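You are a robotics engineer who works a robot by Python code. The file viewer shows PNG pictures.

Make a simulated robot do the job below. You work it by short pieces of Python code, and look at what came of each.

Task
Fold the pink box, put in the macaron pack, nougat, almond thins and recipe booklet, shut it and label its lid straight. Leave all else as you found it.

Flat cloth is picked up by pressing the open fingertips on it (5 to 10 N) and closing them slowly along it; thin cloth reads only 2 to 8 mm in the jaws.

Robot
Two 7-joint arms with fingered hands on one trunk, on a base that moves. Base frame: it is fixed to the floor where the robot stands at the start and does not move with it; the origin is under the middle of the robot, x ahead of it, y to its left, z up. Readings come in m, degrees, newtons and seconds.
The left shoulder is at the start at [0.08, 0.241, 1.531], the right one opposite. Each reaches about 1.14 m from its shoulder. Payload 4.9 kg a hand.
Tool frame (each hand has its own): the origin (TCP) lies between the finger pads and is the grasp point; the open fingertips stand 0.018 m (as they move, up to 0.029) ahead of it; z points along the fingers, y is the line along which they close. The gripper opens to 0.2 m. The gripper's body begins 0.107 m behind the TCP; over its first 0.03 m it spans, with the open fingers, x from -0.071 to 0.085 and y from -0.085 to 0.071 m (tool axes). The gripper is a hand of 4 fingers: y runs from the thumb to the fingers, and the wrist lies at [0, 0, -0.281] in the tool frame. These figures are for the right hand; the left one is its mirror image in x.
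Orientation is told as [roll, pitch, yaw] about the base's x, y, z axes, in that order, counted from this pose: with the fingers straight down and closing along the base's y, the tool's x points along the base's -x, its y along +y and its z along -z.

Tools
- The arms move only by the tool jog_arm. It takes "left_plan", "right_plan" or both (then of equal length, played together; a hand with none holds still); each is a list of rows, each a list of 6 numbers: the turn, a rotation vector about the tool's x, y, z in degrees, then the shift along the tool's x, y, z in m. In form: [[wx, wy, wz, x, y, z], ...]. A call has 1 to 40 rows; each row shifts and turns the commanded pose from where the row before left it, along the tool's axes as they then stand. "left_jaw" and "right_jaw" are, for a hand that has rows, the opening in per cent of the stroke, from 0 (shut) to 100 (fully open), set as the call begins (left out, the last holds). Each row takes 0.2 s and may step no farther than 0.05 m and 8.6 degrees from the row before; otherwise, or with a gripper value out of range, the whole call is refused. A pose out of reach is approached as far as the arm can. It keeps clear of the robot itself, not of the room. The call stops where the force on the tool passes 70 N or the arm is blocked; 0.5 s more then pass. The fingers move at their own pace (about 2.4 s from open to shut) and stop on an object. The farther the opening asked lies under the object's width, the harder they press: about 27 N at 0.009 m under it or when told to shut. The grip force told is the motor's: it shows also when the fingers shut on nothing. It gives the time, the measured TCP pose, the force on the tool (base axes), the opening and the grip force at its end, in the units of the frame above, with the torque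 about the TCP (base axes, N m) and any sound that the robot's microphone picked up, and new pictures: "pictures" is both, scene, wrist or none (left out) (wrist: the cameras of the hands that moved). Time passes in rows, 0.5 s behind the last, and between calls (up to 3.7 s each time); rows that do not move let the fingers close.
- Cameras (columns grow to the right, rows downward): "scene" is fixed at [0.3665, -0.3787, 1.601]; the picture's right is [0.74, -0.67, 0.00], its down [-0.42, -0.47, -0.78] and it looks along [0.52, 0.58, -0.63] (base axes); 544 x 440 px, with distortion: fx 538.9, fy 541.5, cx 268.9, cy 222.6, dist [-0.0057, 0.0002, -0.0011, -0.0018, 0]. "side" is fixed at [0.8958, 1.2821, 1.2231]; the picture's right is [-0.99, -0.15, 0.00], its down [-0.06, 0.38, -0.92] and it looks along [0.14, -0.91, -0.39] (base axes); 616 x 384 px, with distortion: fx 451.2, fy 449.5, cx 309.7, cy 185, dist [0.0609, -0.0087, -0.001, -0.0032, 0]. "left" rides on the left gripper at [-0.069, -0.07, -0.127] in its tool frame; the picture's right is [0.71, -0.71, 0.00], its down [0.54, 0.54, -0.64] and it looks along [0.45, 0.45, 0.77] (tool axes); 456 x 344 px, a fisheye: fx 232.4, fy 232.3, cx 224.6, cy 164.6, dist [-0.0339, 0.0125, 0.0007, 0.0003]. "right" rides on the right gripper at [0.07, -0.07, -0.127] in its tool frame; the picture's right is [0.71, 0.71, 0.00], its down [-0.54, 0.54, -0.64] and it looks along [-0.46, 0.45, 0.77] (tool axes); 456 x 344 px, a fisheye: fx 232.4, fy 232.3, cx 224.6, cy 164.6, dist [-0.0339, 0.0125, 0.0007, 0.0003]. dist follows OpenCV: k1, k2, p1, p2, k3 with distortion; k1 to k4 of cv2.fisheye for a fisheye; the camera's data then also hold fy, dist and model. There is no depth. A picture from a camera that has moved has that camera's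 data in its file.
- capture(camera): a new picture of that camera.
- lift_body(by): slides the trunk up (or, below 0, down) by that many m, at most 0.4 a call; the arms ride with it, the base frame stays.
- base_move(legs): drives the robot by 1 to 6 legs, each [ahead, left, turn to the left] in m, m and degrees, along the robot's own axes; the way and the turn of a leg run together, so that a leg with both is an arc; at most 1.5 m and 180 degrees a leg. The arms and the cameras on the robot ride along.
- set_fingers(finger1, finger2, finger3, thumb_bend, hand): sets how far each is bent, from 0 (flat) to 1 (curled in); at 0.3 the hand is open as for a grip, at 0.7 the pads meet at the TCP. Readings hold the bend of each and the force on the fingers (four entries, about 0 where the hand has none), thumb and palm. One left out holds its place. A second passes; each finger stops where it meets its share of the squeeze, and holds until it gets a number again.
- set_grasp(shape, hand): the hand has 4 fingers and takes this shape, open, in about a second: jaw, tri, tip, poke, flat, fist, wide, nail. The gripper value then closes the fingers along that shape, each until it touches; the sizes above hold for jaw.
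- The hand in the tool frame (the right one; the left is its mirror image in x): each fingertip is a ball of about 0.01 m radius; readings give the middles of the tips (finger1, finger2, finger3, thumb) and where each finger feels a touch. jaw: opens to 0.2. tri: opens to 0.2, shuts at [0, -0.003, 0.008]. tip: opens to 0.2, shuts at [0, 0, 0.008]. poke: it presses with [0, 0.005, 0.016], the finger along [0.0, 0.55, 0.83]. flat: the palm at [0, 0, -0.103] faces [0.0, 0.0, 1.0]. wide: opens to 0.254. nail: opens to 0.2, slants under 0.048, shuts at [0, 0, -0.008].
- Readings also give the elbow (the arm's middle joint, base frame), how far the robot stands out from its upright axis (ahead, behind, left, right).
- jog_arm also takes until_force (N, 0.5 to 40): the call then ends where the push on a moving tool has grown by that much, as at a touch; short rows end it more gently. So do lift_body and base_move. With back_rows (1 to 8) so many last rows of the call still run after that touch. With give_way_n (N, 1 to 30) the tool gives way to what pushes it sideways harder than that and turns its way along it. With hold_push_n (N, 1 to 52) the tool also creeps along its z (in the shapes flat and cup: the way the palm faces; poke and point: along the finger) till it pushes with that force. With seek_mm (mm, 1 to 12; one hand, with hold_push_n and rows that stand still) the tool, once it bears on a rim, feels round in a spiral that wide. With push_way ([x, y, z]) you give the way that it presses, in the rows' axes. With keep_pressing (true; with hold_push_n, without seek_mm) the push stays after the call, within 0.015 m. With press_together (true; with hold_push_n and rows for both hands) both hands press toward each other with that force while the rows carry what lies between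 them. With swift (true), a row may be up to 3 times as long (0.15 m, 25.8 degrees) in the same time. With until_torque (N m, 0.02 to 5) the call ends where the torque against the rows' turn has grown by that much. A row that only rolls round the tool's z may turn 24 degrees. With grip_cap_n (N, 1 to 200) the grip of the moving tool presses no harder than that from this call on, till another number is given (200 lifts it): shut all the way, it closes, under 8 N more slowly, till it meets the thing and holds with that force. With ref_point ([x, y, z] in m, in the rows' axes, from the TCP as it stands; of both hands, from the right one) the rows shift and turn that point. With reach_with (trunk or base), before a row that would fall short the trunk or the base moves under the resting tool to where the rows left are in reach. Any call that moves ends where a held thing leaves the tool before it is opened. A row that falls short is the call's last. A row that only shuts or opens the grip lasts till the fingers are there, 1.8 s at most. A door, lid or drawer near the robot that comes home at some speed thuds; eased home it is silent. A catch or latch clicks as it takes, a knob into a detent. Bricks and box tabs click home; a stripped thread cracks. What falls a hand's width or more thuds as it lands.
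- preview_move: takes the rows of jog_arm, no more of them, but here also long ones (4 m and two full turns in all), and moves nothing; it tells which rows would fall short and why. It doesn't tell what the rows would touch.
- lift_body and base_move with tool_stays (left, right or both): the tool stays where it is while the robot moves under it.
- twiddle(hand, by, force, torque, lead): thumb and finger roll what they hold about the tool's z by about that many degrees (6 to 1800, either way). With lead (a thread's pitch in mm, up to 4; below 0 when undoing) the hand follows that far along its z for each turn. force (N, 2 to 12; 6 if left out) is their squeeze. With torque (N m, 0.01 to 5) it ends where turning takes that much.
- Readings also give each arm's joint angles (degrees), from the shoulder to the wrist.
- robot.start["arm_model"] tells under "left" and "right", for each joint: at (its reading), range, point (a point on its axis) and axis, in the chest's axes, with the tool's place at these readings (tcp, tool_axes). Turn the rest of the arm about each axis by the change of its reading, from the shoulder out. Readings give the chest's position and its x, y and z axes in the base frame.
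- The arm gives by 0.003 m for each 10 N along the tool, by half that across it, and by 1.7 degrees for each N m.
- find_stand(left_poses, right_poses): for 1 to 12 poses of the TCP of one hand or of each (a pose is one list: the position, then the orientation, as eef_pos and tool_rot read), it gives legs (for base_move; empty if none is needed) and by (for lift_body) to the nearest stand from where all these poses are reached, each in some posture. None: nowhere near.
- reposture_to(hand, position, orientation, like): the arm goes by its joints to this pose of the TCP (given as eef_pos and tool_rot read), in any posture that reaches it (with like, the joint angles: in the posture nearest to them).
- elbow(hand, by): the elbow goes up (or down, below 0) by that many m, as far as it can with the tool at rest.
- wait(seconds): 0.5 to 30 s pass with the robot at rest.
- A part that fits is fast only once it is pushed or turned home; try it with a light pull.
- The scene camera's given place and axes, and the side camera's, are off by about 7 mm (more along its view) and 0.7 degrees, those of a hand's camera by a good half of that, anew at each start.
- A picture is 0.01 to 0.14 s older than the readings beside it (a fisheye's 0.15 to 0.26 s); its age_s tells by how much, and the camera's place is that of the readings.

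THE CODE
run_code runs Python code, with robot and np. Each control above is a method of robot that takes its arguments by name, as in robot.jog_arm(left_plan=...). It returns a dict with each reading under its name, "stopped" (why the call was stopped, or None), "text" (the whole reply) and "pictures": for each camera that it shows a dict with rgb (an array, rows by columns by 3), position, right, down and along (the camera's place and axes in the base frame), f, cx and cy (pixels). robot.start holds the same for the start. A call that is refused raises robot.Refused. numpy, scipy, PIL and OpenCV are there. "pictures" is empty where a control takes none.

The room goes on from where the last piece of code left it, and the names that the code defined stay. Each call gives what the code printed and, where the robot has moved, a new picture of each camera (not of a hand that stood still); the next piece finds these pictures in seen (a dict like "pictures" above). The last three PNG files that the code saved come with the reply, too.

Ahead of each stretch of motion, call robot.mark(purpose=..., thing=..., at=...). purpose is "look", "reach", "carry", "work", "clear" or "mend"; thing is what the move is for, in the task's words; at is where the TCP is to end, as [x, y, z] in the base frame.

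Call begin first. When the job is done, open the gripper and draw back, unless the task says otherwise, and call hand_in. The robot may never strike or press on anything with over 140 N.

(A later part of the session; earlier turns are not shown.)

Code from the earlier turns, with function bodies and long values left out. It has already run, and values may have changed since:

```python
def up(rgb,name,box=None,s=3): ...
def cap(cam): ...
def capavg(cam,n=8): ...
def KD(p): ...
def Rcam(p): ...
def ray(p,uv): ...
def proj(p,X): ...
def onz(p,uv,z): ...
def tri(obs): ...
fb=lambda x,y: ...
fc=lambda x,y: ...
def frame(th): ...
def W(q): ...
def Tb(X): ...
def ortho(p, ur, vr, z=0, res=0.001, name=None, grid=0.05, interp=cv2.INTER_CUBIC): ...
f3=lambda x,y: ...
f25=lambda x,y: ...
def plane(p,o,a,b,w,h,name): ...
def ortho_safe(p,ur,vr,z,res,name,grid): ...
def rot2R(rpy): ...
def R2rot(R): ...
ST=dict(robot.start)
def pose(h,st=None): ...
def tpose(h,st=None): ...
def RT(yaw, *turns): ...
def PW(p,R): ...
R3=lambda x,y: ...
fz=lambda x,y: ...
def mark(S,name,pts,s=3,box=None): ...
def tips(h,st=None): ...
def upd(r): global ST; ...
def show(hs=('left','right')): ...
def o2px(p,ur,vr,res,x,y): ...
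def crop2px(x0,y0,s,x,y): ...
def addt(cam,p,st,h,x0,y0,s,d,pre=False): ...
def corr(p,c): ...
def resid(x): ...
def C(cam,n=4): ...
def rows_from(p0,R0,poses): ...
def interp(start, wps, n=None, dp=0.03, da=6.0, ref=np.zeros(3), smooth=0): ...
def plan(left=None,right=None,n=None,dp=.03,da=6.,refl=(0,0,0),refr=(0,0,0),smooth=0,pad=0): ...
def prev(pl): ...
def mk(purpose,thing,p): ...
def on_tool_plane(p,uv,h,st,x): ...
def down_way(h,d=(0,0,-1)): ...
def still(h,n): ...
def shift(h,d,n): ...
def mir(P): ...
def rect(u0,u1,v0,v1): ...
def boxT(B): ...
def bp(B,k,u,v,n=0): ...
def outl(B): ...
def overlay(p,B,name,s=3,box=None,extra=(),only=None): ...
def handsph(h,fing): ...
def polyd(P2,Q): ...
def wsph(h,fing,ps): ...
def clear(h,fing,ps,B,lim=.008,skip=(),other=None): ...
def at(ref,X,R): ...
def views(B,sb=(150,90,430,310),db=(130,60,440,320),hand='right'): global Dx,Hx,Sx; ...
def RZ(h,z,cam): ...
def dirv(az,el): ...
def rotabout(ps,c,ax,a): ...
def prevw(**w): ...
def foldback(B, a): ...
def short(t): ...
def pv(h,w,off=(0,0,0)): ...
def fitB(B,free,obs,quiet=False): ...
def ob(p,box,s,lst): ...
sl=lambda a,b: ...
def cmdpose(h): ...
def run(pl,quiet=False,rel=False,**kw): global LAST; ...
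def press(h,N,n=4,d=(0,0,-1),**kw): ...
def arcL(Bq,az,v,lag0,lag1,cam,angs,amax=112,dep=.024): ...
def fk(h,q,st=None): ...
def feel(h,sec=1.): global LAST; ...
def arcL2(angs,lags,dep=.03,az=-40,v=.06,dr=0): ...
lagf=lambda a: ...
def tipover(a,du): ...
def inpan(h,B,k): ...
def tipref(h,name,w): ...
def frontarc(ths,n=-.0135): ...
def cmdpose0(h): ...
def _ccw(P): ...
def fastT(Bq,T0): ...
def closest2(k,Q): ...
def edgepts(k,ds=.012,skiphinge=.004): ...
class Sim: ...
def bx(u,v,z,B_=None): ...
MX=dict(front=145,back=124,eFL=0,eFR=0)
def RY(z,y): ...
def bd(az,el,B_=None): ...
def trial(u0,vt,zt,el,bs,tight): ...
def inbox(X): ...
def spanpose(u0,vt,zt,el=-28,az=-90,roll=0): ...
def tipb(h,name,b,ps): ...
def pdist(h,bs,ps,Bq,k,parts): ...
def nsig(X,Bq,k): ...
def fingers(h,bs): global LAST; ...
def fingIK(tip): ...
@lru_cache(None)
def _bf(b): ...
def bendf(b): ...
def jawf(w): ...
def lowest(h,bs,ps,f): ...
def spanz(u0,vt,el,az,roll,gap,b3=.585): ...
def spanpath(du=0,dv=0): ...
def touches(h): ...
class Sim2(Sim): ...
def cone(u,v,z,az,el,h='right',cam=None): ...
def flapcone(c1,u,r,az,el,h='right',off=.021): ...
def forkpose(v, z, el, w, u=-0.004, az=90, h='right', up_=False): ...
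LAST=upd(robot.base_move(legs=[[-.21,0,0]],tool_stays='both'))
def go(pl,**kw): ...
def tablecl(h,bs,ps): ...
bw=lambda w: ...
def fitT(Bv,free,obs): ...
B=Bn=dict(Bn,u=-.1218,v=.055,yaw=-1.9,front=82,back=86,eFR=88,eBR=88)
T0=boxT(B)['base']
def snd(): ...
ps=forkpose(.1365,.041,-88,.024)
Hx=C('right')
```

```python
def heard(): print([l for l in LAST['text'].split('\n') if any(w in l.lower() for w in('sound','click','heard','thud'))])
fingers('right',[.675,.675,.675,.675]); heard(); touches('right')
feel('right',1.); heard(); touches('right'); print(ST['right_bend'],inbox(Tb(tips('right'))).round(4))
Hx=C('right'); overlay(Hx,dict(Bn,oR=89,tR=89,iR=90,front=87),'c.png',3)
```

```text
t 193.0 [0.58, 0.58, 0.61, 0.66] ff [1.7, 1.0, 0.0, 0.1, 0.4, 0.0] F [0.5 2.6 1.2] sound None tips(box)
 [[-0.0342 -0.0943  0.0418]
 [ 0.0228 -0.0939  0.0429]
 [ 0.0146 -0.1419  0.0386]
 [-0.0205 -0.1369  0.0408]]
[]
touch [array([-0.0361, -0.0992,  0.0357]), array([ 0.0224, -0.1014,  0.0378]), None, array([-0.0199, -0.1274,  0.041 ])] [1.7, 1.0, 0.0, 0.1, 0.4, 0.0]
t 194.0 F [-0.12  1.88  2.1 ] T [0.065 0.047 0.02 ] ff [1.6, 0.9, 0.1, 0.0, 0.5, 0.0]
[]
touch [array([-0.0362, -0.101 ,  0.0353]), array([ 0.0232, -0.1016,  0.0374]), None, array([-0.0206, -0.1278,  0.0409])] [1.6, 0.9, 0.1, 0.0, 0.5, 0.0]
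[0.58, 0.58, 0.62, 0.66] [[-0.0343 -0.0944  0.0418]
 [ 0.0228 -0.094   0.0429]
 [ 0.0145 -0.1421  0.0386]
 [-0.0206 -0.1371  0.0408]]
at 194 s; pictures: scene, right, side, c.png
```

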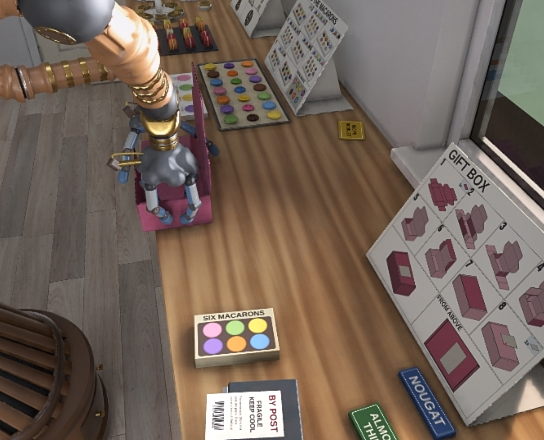

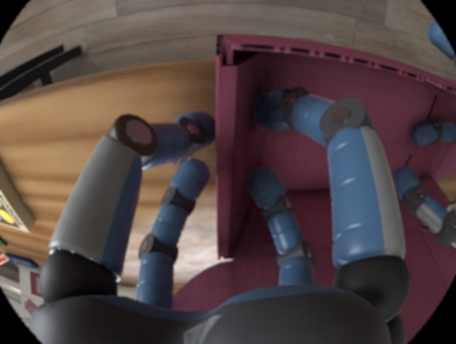

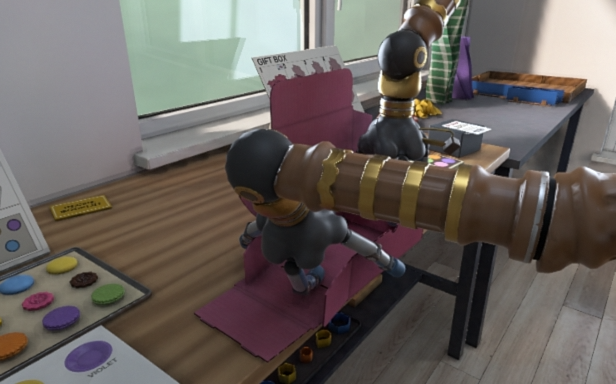

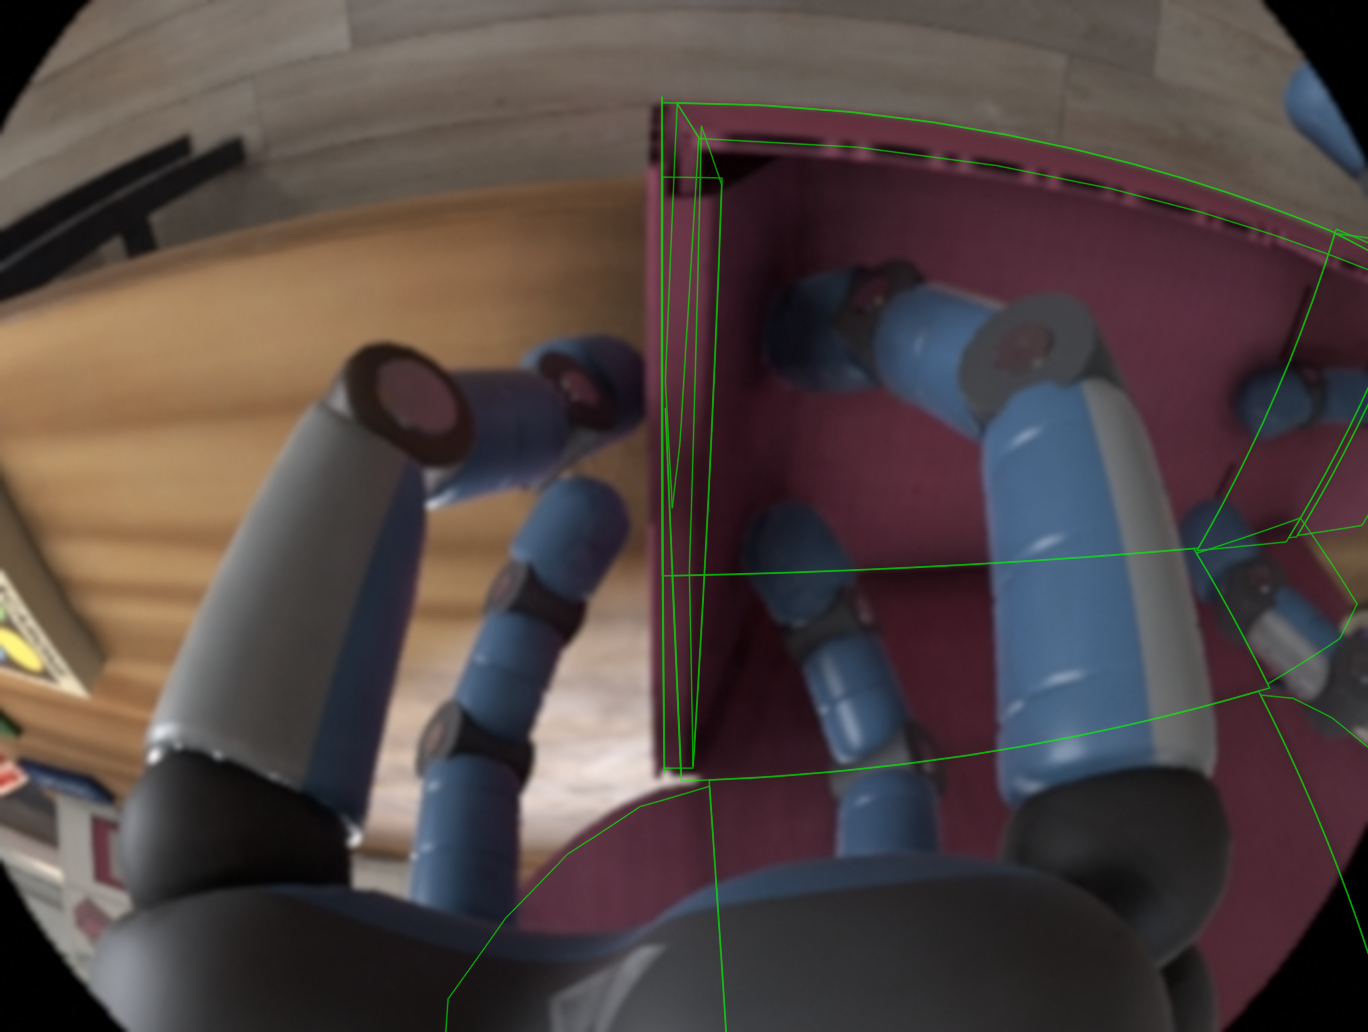

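```python
p,R=tpose('right'); dv=T0[:3,1]
w=[(p-dv*.004+[0,0,-.005],R),(p-dv*.008+[0,0,-.010],R),(p-dv*.012+[0,0,-.014],R),(p-dv*.015+[0,0,-.017],R)]
go({'right':w+[w[-1]]*2},rel=True,until_force=14); heard(); touches('right'); touches('left'); print(inbox(Tb(tips('right'))).round(4))
Hx=C('right'); overlay(Hx,dict(Bn,oR=89,tR=90,iR=91,front=87),'c.png',3); Sx=C('scene'); overlay(Sx,dict(Bn,oR=89,tR=90,iR=91,front=87),'a.png',8,(110,110,240,250))
```

```text
>> ["stopped in row 6 (right hand): the force on the tool changed by as much as was asked; the commanded pose now lies on the row's line, as far along as the tool got"]
t 195.7 right p [-0.131  -0.0743  0.0383] err [1.6 7.7 5.5] 1.4 F [0.4 4.3 0.8] w 0.031 ff [2.4, 1.9, 0.3, 0.0, 0.1, 0.0] q [26.5, 73.3, -127.8, 89.6, 70.7, -50.7, 31.6]
[]
touch [array([-0.0349, -0.1063,  0.0292]), array([ 0.0234, -0.1072,  0.0277]), None, None] [2.4, 1.9, 0.3, 0.0, 0.1, 0.0]
touch [None, array([0.0774, 0.1494, 0.0745]), array([-0.0116,  0.124 ,  0.003 ]), None] [0.1, 1.0, 8.8, 0.0, 0.1, 0.1]
[[-0.0338 -0.0986  0.0312]
 [ 0.0233 -0.0983  0.0315]
 [ 0.0074 -0.141   0.0304]
 [-0.0173 -0.1418  0.0289]]
at 196 s; pictures: scene, right, left, side, c.png, a.png
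```

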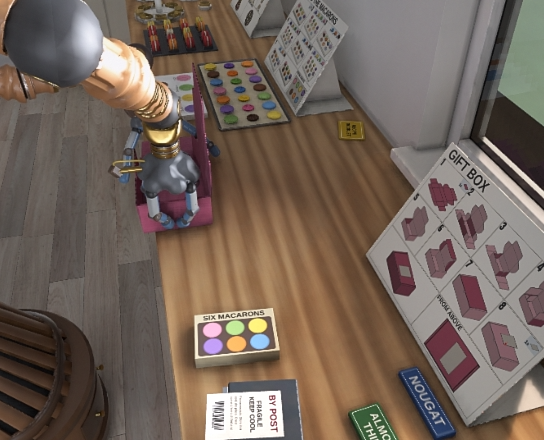

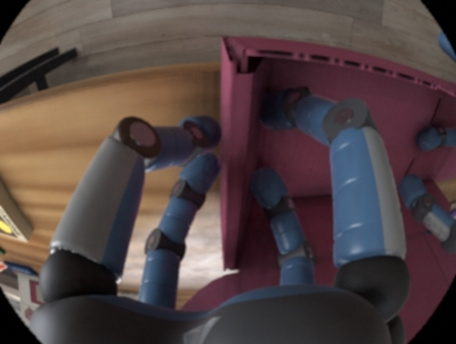

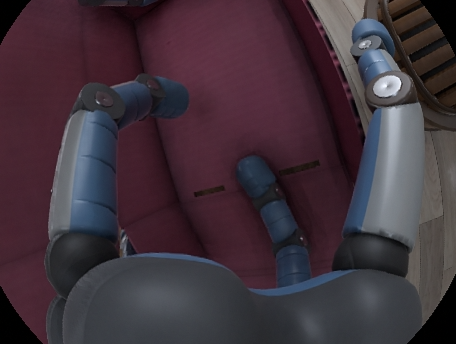

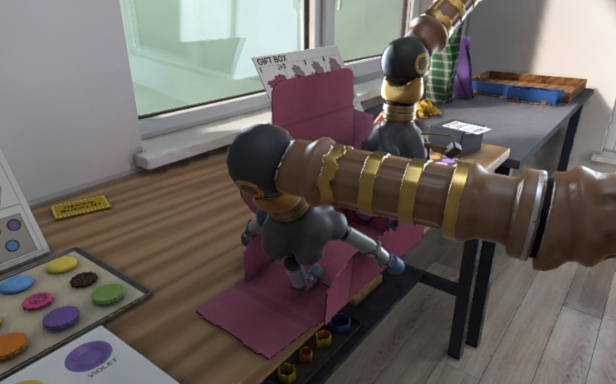

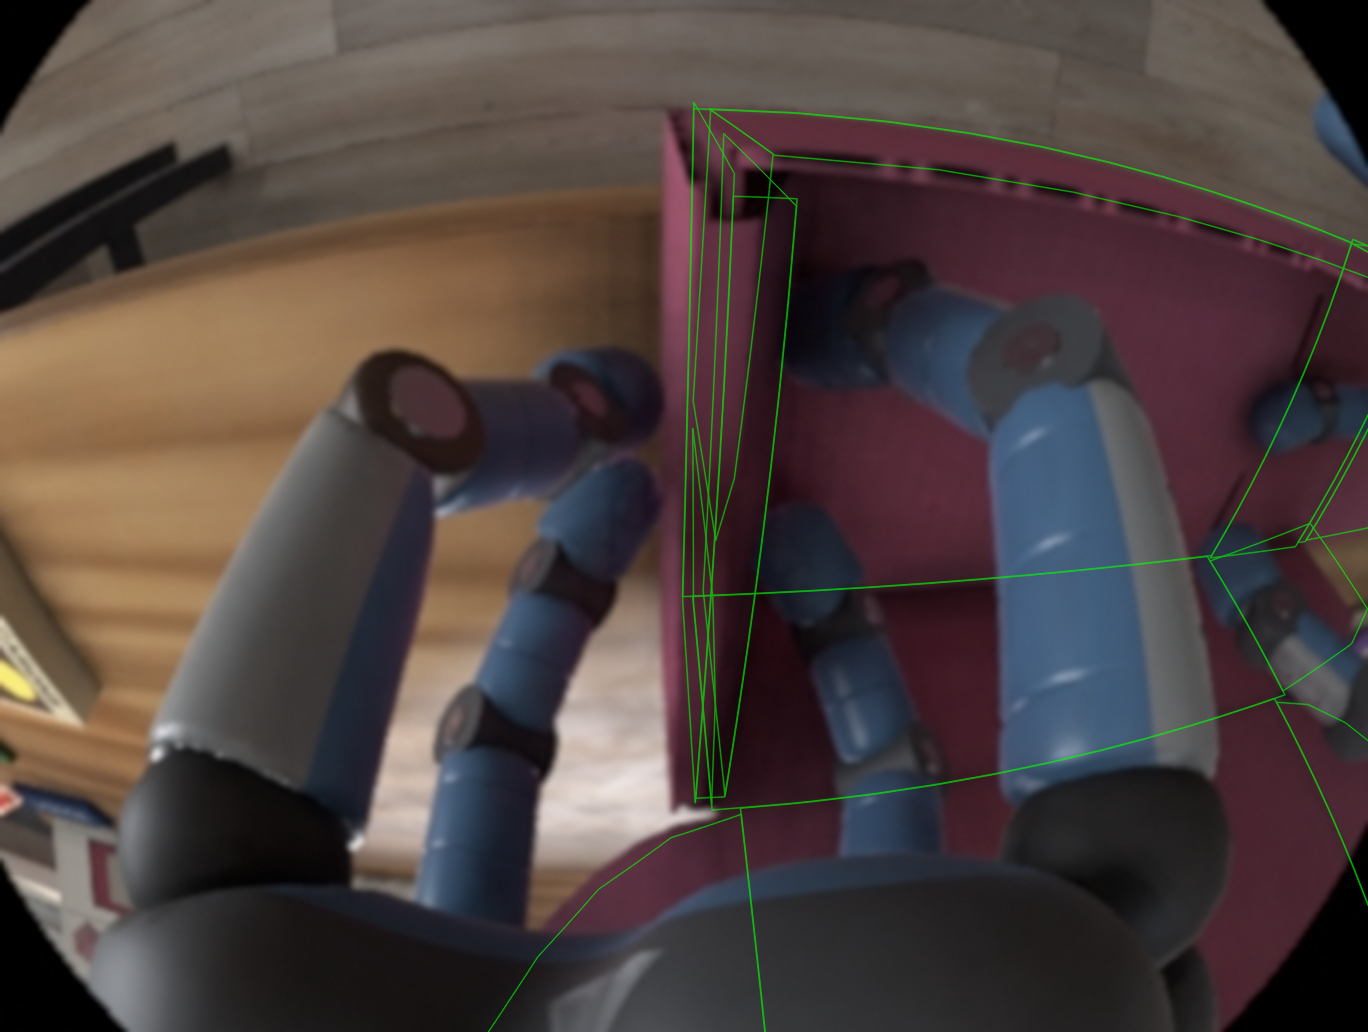

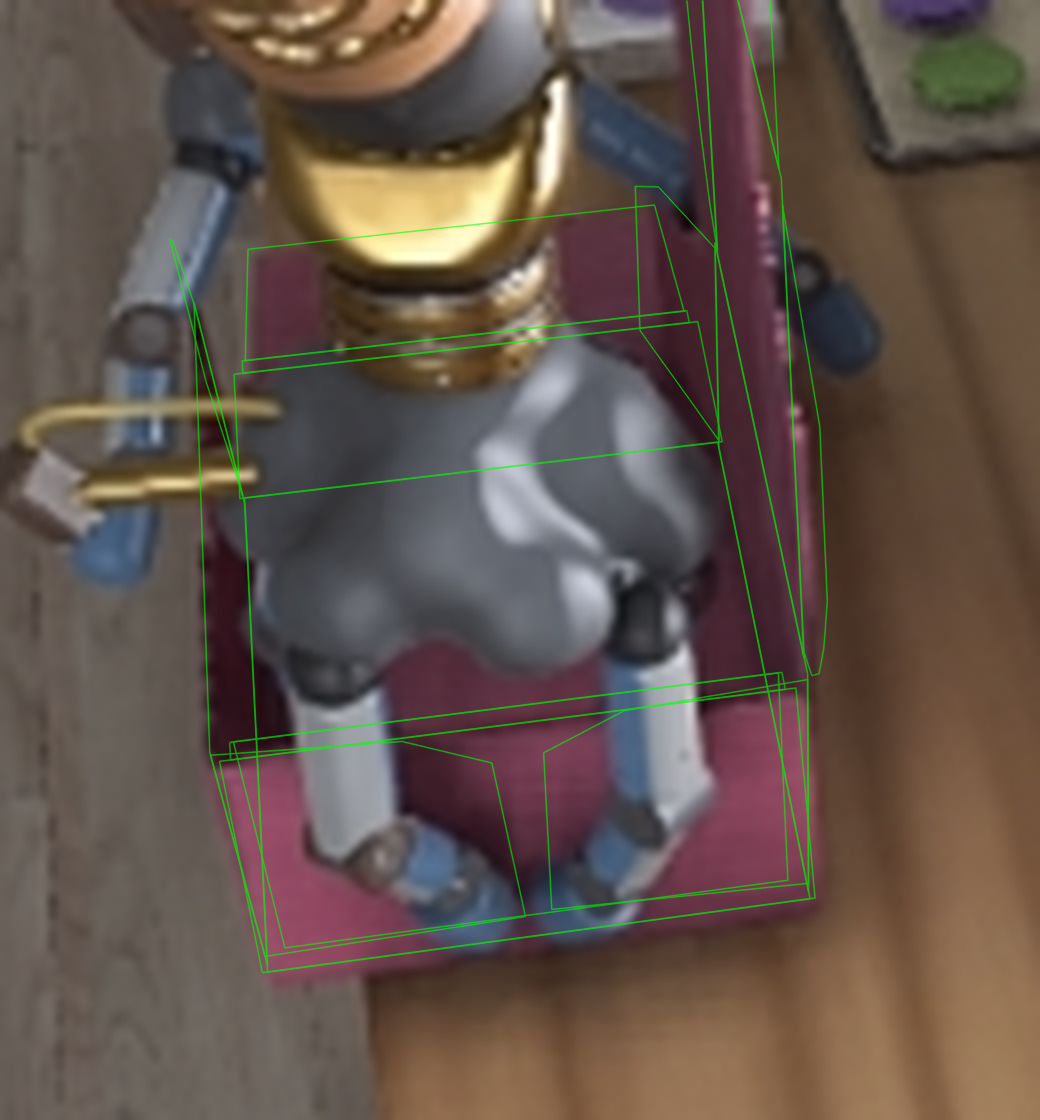

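```python
B=Bn=dict(Bn,v=.0505,u=-.1205,front=87); T0=boxT(B)['base']
p,R=tpose('right'); print(inbox(p))
go({'right':[(p+[0,0,.001*min(i+1,3)],R) for i in range(8)]},rel=True,right_jaw=0,grip_cap_n=200); heard(); touches('right'); print(ST['right_finger_force'],inbox(Tb(tips('right'))).round(4))
Hx=C('right'); overlay(Hx,dict(Bn,oR=89,tR=90,iR=91),'c.png',3)
```

```text
[-0.0064 -0.1251  0.0383]
t 197.6 right p [-0.1302 -0.077   0.0396] err [ 0.8 -2.7 -1.7] 0.7 F [-0.8 -2.   0. ] w 0.0273 ff [11.9, 11.6, 0.0, 0.0, 0.0, 0.0] q [26.2, 73.5, -127.9, 89.6, 70.7, -51.3, 31.9]
[]
touch [array([-0.0184, -0.118 ,  0.0404]), array([ 0.0069, -0.1172,  0.0399]), None, None] [11.9, 11.6, 0.0, 0.0, 0.0, 0.0]
27.0 [[-0.0178 -0.1116  0.0396]
 [ 0.0068 -0.1117  0.0393]
 [ 0.0009 -0.1349  0.0357]
 [-0.0125 -0.1352  0.0362]]
at 198 s; pictures: scene, right, side, c.png
```

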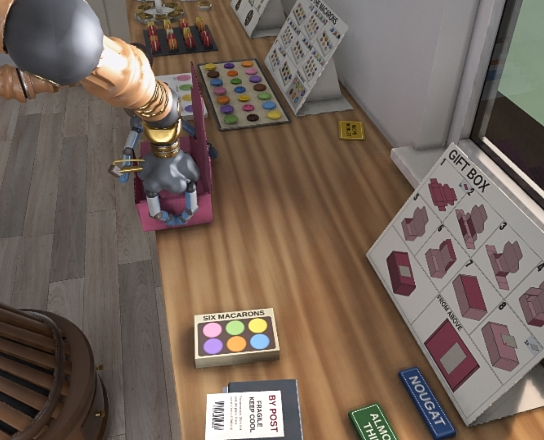

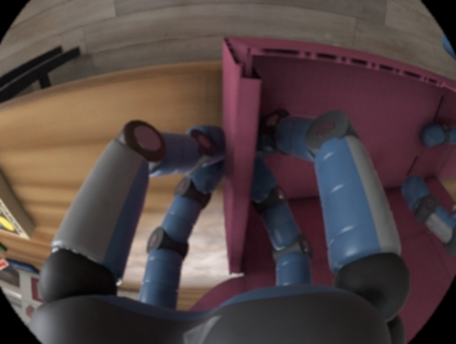

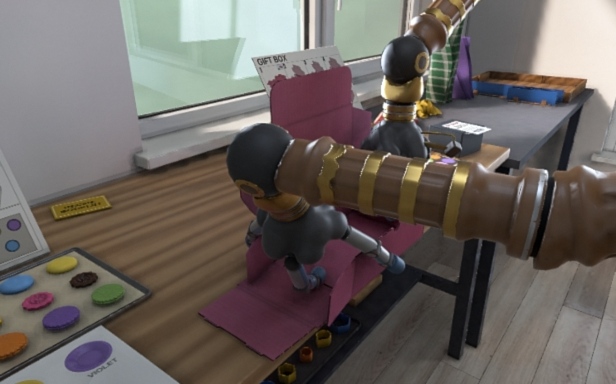

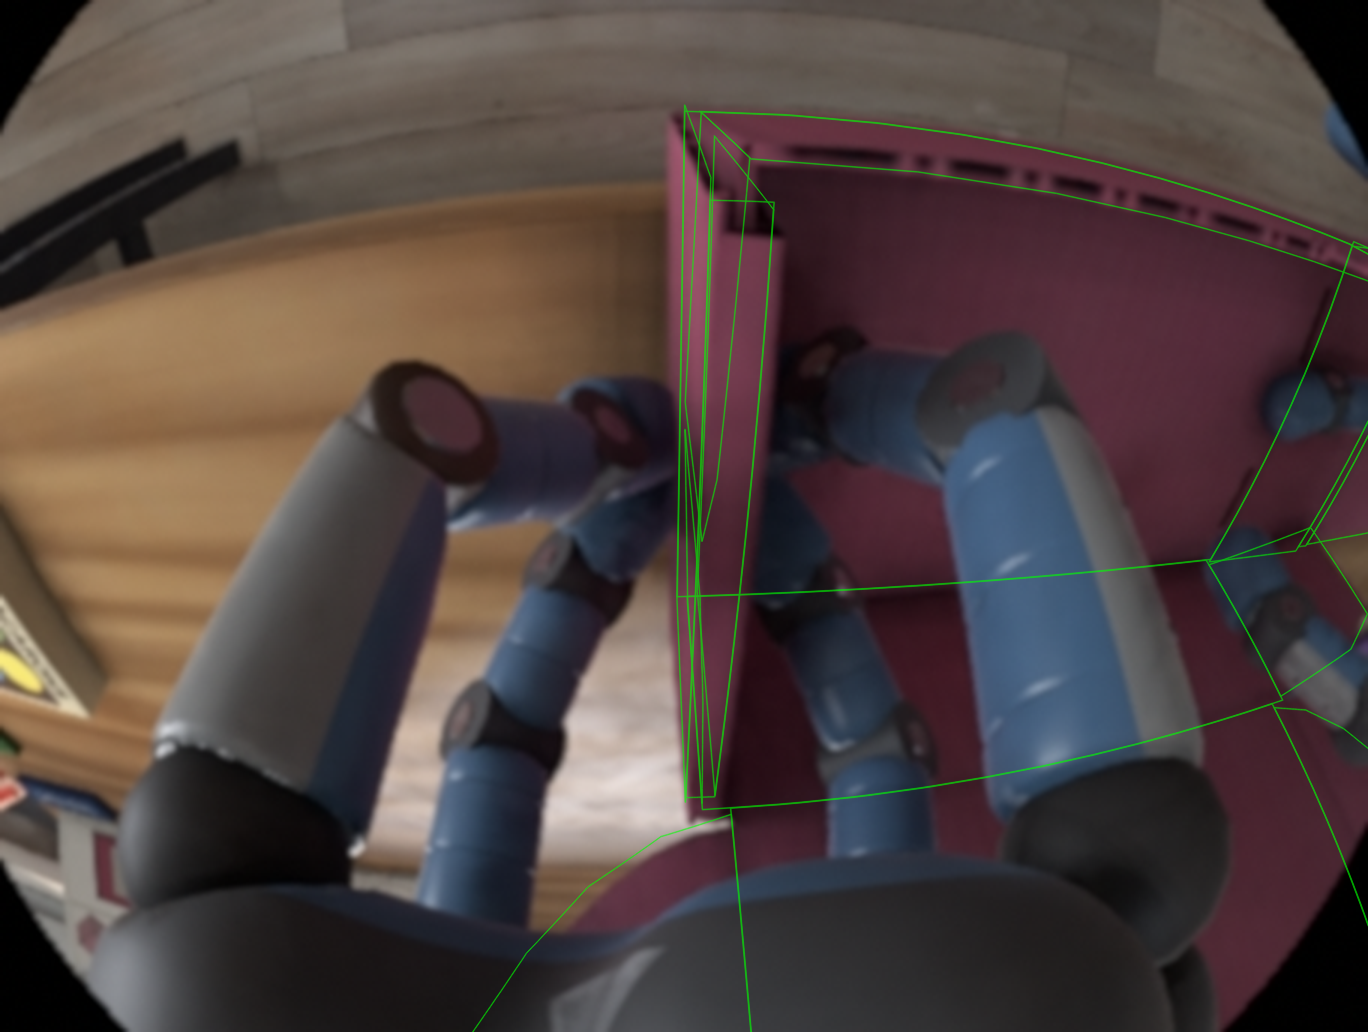

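```python
press('right',14,n=8); print([k for k in LAST if k not in ST or not k.startswith(('left','right'))]); heard(); touches('right'); print(inbox(Tb(tips('right'))).round(4))
Hx=C('right'); overlay(Hx,dict(Bn,oR=89,tR=90,iR=91),'c.png',3)
```

```text
t 199.5 right p [-0.1305 -0.077   0.0333] err [-0.3  0.1 -6.3] 0.1 F [-0.3 -3.5 13.4] w 0.0271 ff [13.0, 13.7, 0.0, 0.1, 0.0, 0.0] q [26.3, 72.7, -127.8, 88.7, 70.4, -51.0, 31.4]
['stopped', 'text', 't', 'trunk travel left (down, up)', 'robot x, y, heading', 'stands out', 'chest position', 'chest axes', 'pictures']
[]
touch [array([-0.0187, -0.1181,  0.0345]), array([ 0.0073, -0.1171,  0.0339]), None, None] [13.0, 13.7, 0.0, 0.1, 0.0, 0.0]
[[-0.0181 -0.1115  0.0333]
 [ 0.0064 -0.1112  0.0336]
 [ 0.0007 -0.1349  0.0294]
 [-0.0128 -0.1351  0.0299]]
at 200 s; pictures: scene, right, side, c.png
```

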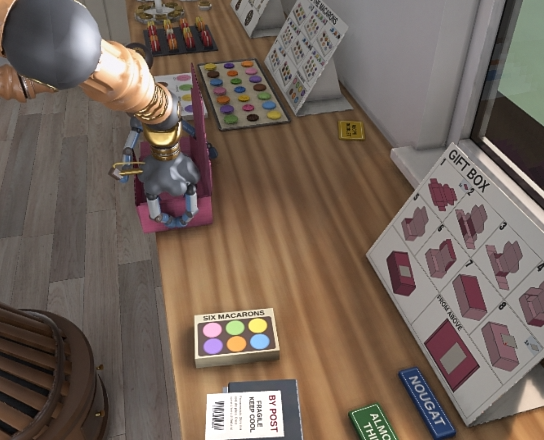

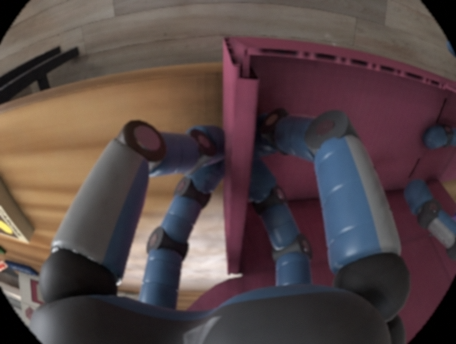

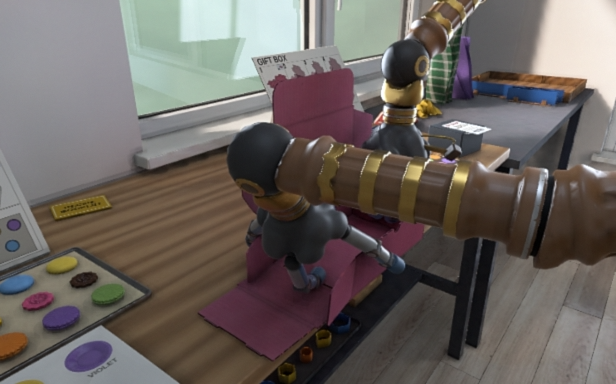

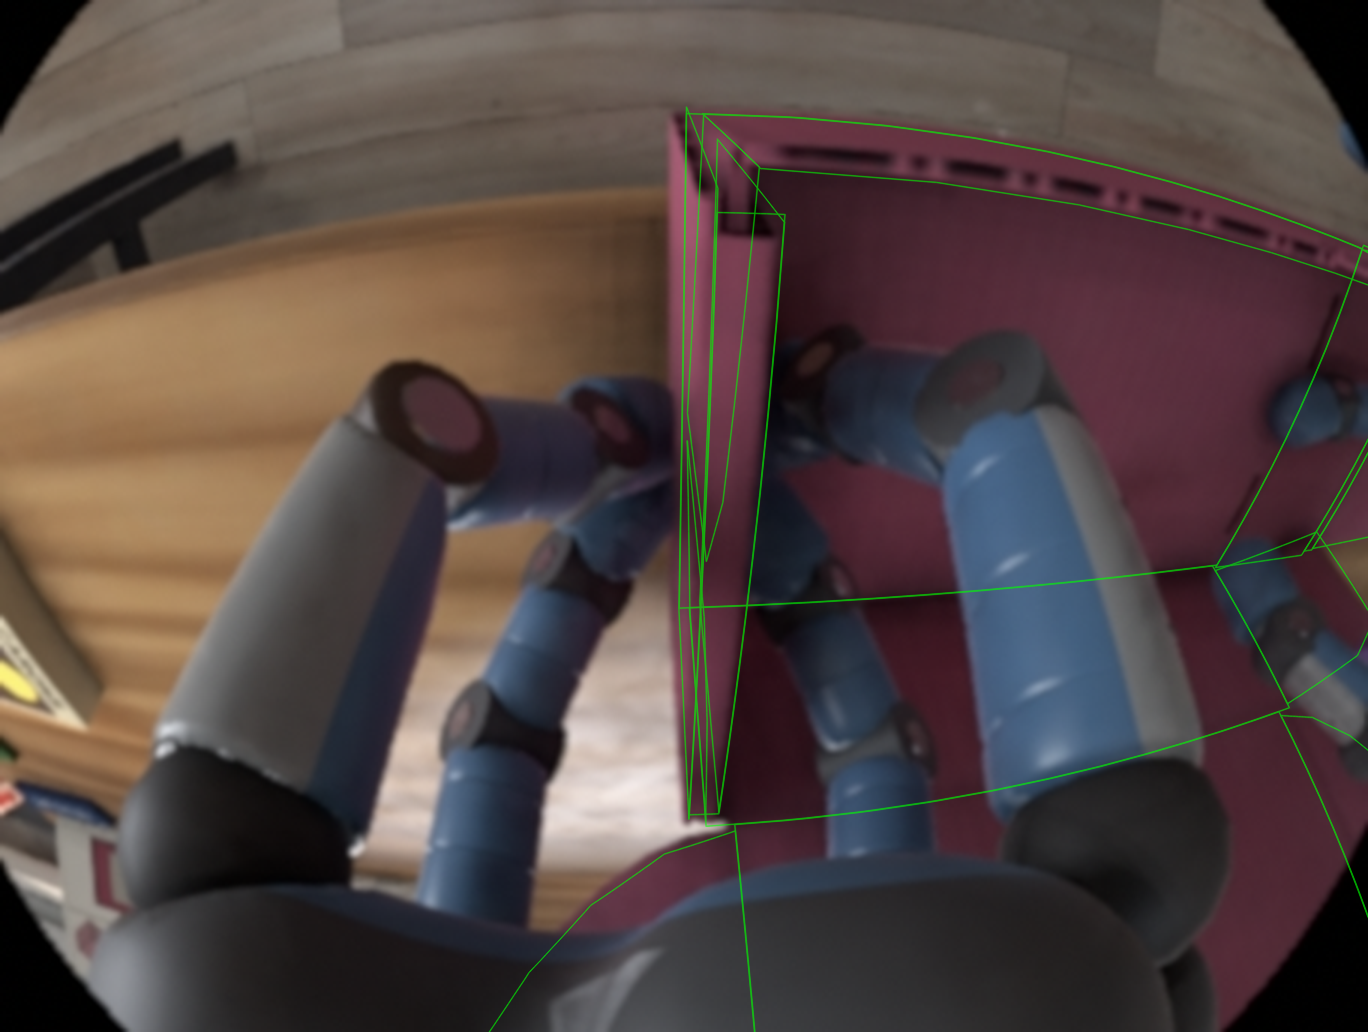

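```python
print(LAST['text'])
Lx=C('left'); Dx=C('side'); Sx=C('scene')
def bright(rgb,g=2.): return np.clip(rgb.astype(float)*g,0,255).astype(np.uint8)
up(bright(Lx['rgb']),'a.png',(40,0,340,80),6); up(bright(Dx['rgb']),'b.png',(320,180,440,270),10); up(bright(Hx['rgb'],1.6),'c.png',(200,20,300,110),12)
```

```text
t: 199.5
left_eef_pos: [0.9652, 0.6511, 0.8383]
left_tool_rot: [-2.7, -38.6, -100.8]
left_force: [-0.1, -1.7, 12.9]
left_mean force: [-0.27, -1.01, 13.29]
left_torque: [0.55, -0.11, 0.0]
left_grip_width: 0.1163
left_finger_force: 6.7
left_shape: fingers
left_bend: [0.55, 0.23, 0.61, 0.31]
left_finger forces: [0.0, 1.2, 12.3, 0.0, 0.1, 0.1]
left_fingertips: [[-0.0471, 0.0004, 0.0086], [-0.0002, 0.1208, 0.0034], [0.0318, -0.0026, 0.0075], [0.0001, -0.1226, 0.0034]]
left_touch: [-, [0.0053, 0.087, -0.0563], [0.0592, -0.0014, -0.0022], -]
left_joint angles: [-31.8, 5.3, 43.0, 87.8, 35.1, -89.9, 6.0]
left_elbow: [0.6172, 0.9497, 1.0871]
right_eef_pos: [0.8516, 0.4693, 0.8333]
right_tool_rot: [1.7, 2.2, -75.4]
right_force: [-1.9, -2.9, 13.4]
right_mean force: [-2.85, -2.18, 11.17]
right_still pressing with: 14
right_torque: [-0.12, 0.08, 0.01]
right_grip_width: 0.0271
right_finger_force: 27.2
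right_shape: jaw
right_bend: [0.69, 0.69, 0.71, 0.67]
right_finger forces: [13.0, 13.7, 0.0, 0.1, 0.0, 0.0]
right_fingertips: [[0.0202, 0.0028, 0.0009], [0.003, 0.0203, 0.0004], [-0.0097, -0.0007, 0.0035], [-0.0003, -0.0103, 0.0031]]
right_touch: [[0.016, -0.0023, -0.0007], [-0.0018, 0.0167, -0.0002], -, -]
right_joint angles: [26.3, 72.7, -127.8, 88.7, 70.4, -51.0, 31.4]
right_elbow: [0.5918, 0.2522, 1.3721]
right joints allow a turn about the tool's z of: [180.0, -210.0]
trunk travel left (down, up): [-0.548, 0.292]
robot x, y, heading: [0.3677, 0.8222, -28.4]
stands out: [0.737, 0.3, 0.367, 0.489]
chest position: [0.3704, 0.8206, 1.5301]
chest axes: [[0.8786, -0.4776, -0.0023], [0.4776, 0.8786, 0.0007], [0.0017, -0.0017, 1.0]]
at 200 s; pictures: a.png, b.png, c.png
```

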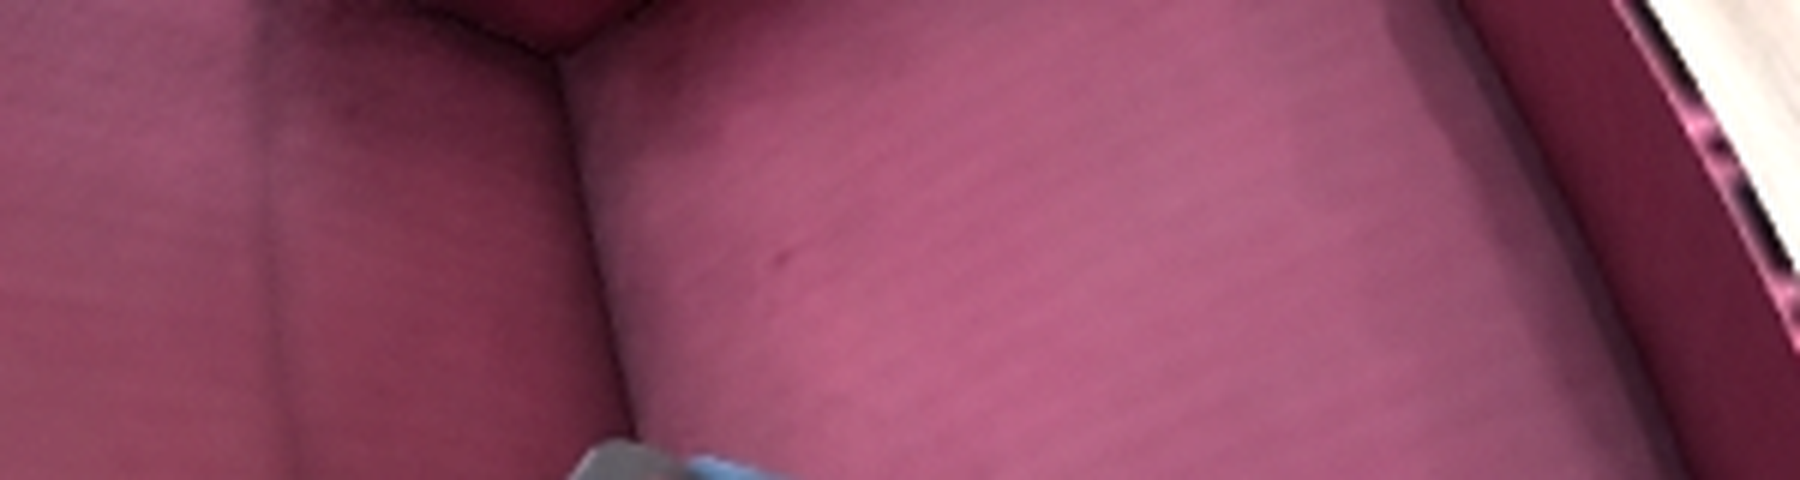

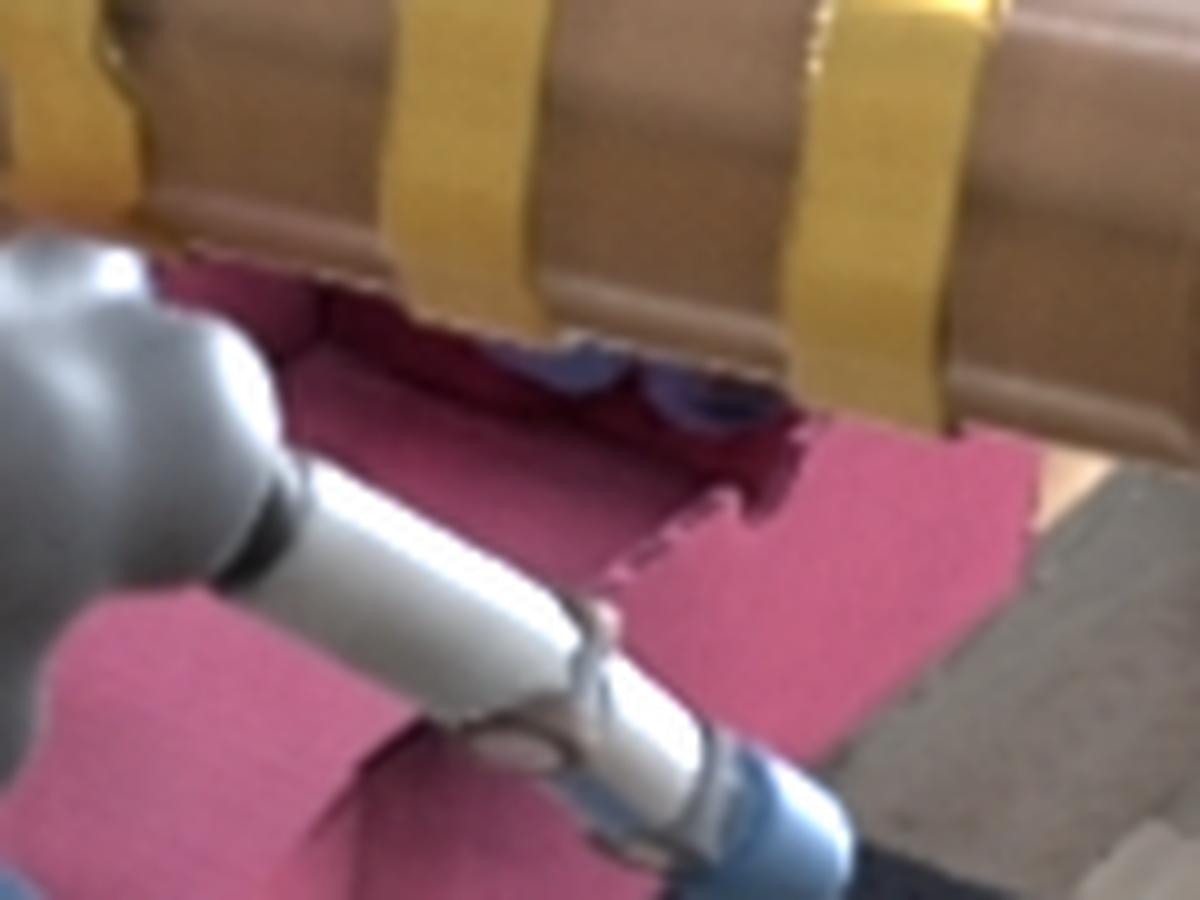

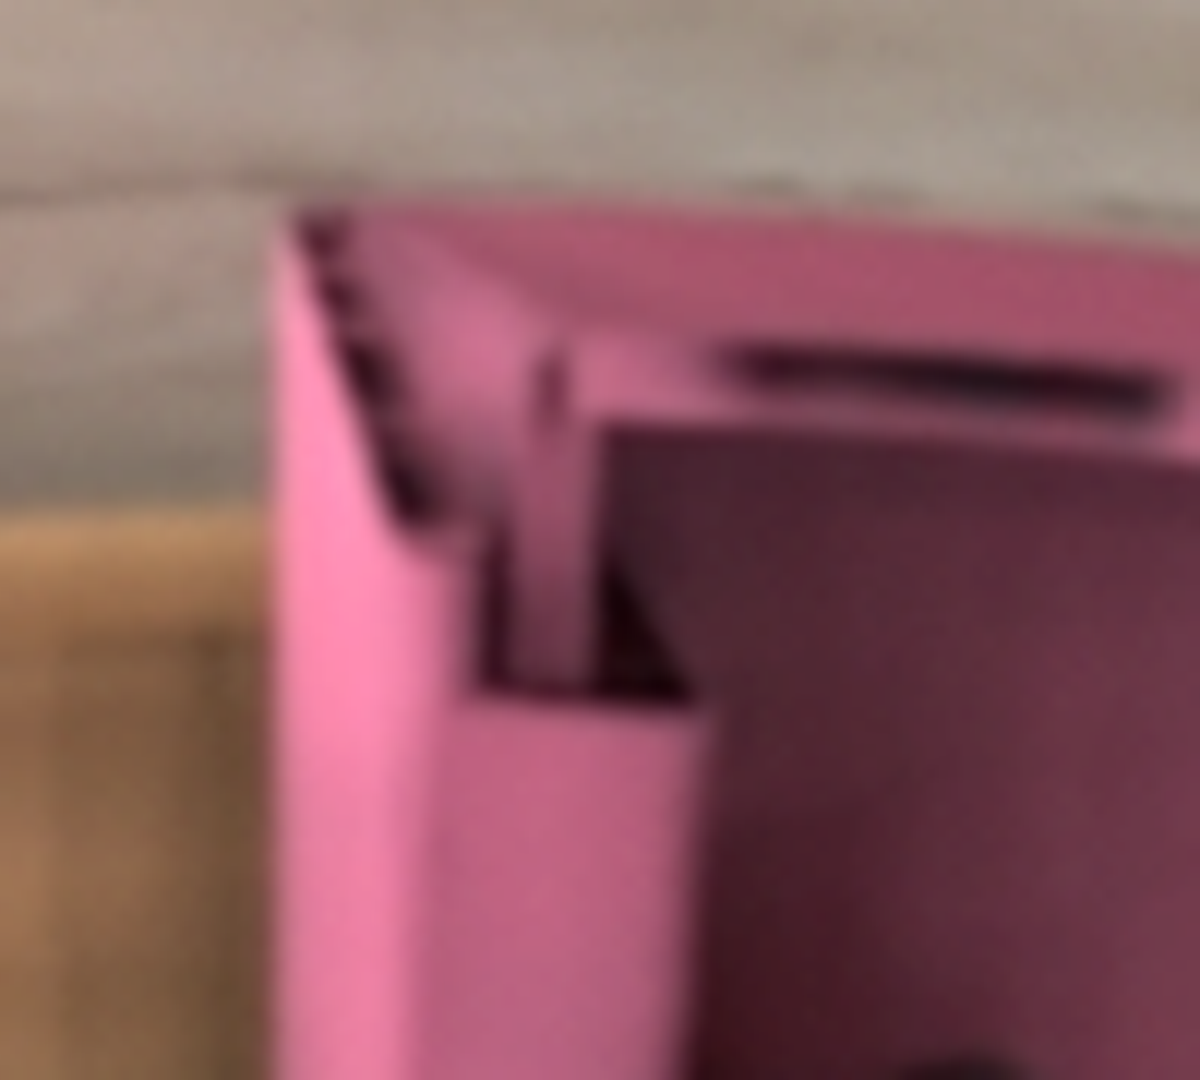

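```python
press('right',32,n=8); heard(); touches('right'); print(inbox(Tb(tips('right'))).round(4)); print([l for l in LAST['text'].split('\n') if not l.startswith(('left_','right_'))])
Hx2=C('right'); up(bright(Hx2['rgb'],1.6),'c.png',(200,20,300,110),12)
```

```text
>> ['heard: click, click']
t 201.3 right p [-0.1306 -0.0765  0.0315] err [-0.2  0.5 -1.8] 0.2 F [-4.7 -7.6 29.3] w 0.028 ff [12.7, 13.5, 0.0, 0.1, 0.0, 0.0] q [26.1, 72.2, -127.7, 87.8, 70.4, -50.9, 31.0]
['heard: click, click']
touch [array([-0.0162, -0.1167,  0.0331]), array([ 0.0046, -0.1182,  0.0331]), None, None] [12.7, 13.5, 0.0, 0.1, 0.0, 0.0]
[[-0.0171 -0.1109  0.0327]
 [ 0.0039 -0.1101  0.033 ]
 [ 0.0004 -0.1332  0.0278]
 [-0.0122 -0.1333  0.0279]]
['t: 201.3', "right joints allow a turn about the tool's z of: [180.0, -200.0]", 'trunk travel left (down, up): [-0.548, 0.292]', 'robot x, y, heading: [0.3677, 0.8222, -28.4]', 'stands out: [0.736, 0.3, 0.368, 0.487]', 'chest position: [0.3696, 0.8231, 1.5284]', 'chest axes: [[0.8785, -0.4777, -0.001], [0.4777, 0.8785, 0.0008], [0.0005, -0.0012, 1.0]]', 'heard: click, click']
at 201 s; pictures: scene, right, side, c.png
```

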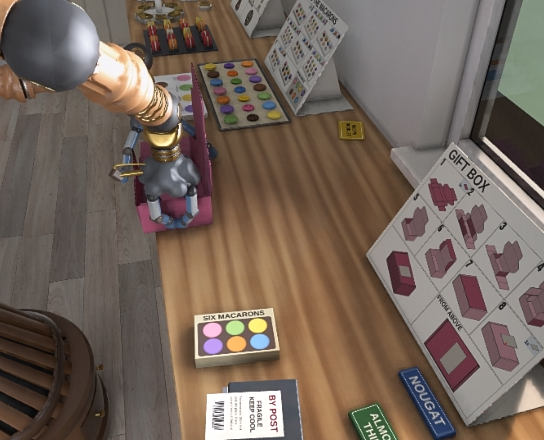

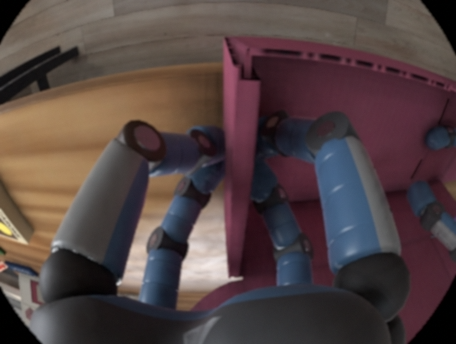

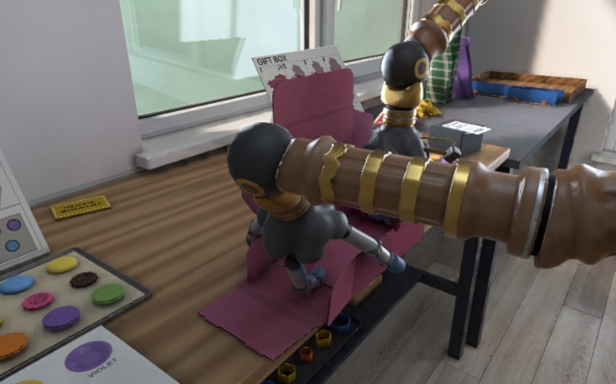

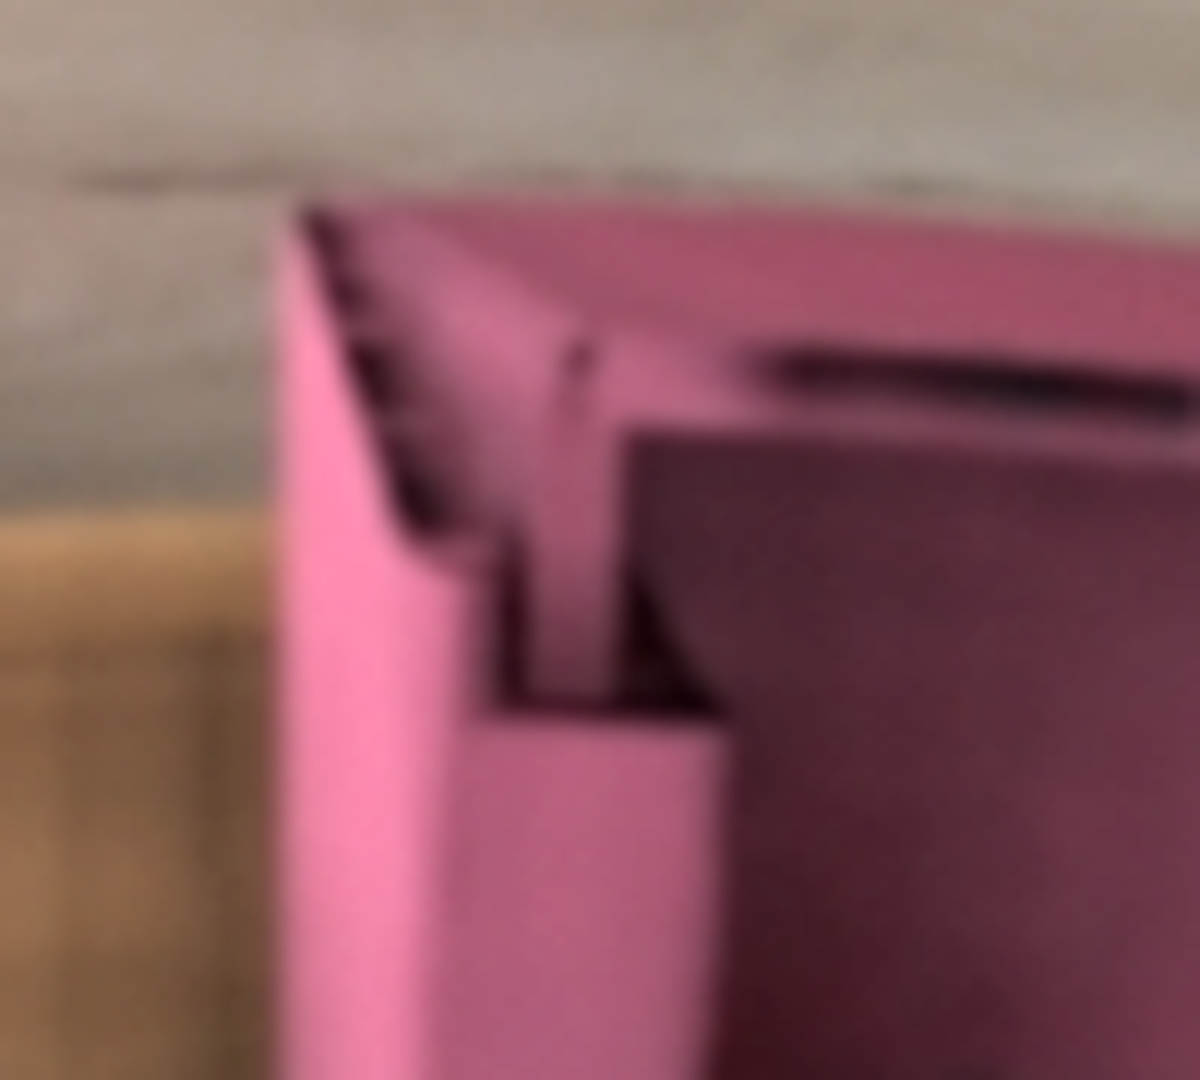

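```python
B=Bn=dict(Bn,u=-.119,v=.0478,yaw=-1.6,oR=90,tR=90,iR=90,eFR=90,eBR=90,front=86,back=87,eBL=25,eFL=-8); T0=boxT(B)['base']
Sx=C('scene'); overlay(Sx,Bn,'a.png',6,(100,80,250,250)); Lx=C('left'); overlay(Lx,Bn,'b.png',3,extra=[bp(Bn,'base',a,.116,.001) for a in(-.058,-.026,.026,.058)])
p,R=tpose('left'); print(inbox(p))
outw=[(p+[0,.004,.008],R),spanz(.004,.115,-42,-80,8,.012),spanz(.006,.16,-37,-85,8,.012),spanz(.012,.205,-33,-90,6,.012),spanz(.02,.235,-32,-92,3,.014)]
bsL=[.55,.23,.6,.2]
s=Sim2(Bn,dict(MX,eBL=28),['eFL','eBL','wL'],rho=8.3); s.go([{'left':(bsL,ps)} for ps in [tpose('left')]+outw])
for ps in outw: print(clear('left',[bendf(b) for b in bsL],ps,Bn,.006,skip=('eBL',)))
print(pv('left',outw))
```

```text
[-0.0031  0.0893  0.0382]
0 eFL=-0 eBL=21 wL=-0 |  | F [0. 0. 0.]
1 eFL=-0 eBL=15 wL=-0 |  | F [0. 0. 0.]
2 eFL=-0 eBL=15 wL=-0 |  | F [0. 0. 0.]
3 eFL=-0 eBL=15 wL=-0 |  | F [0. 0. 0.]
4 eFL=-0 eBL=15 wL=-0 |  | F [0. 0. 0.]
5 eFL=-0 eBL=15 wL=-0 |  | F [0. 0. 0.]
['f32-base(in) 4', 'f20-wL(in) 3', 'f21-wL(in) 3', 'f32-oL(in) 6']
[]
[]
[]
[]
(2, 'every row is in reach')
at 201 s; pictures: scene, side, a.png, b.png
```

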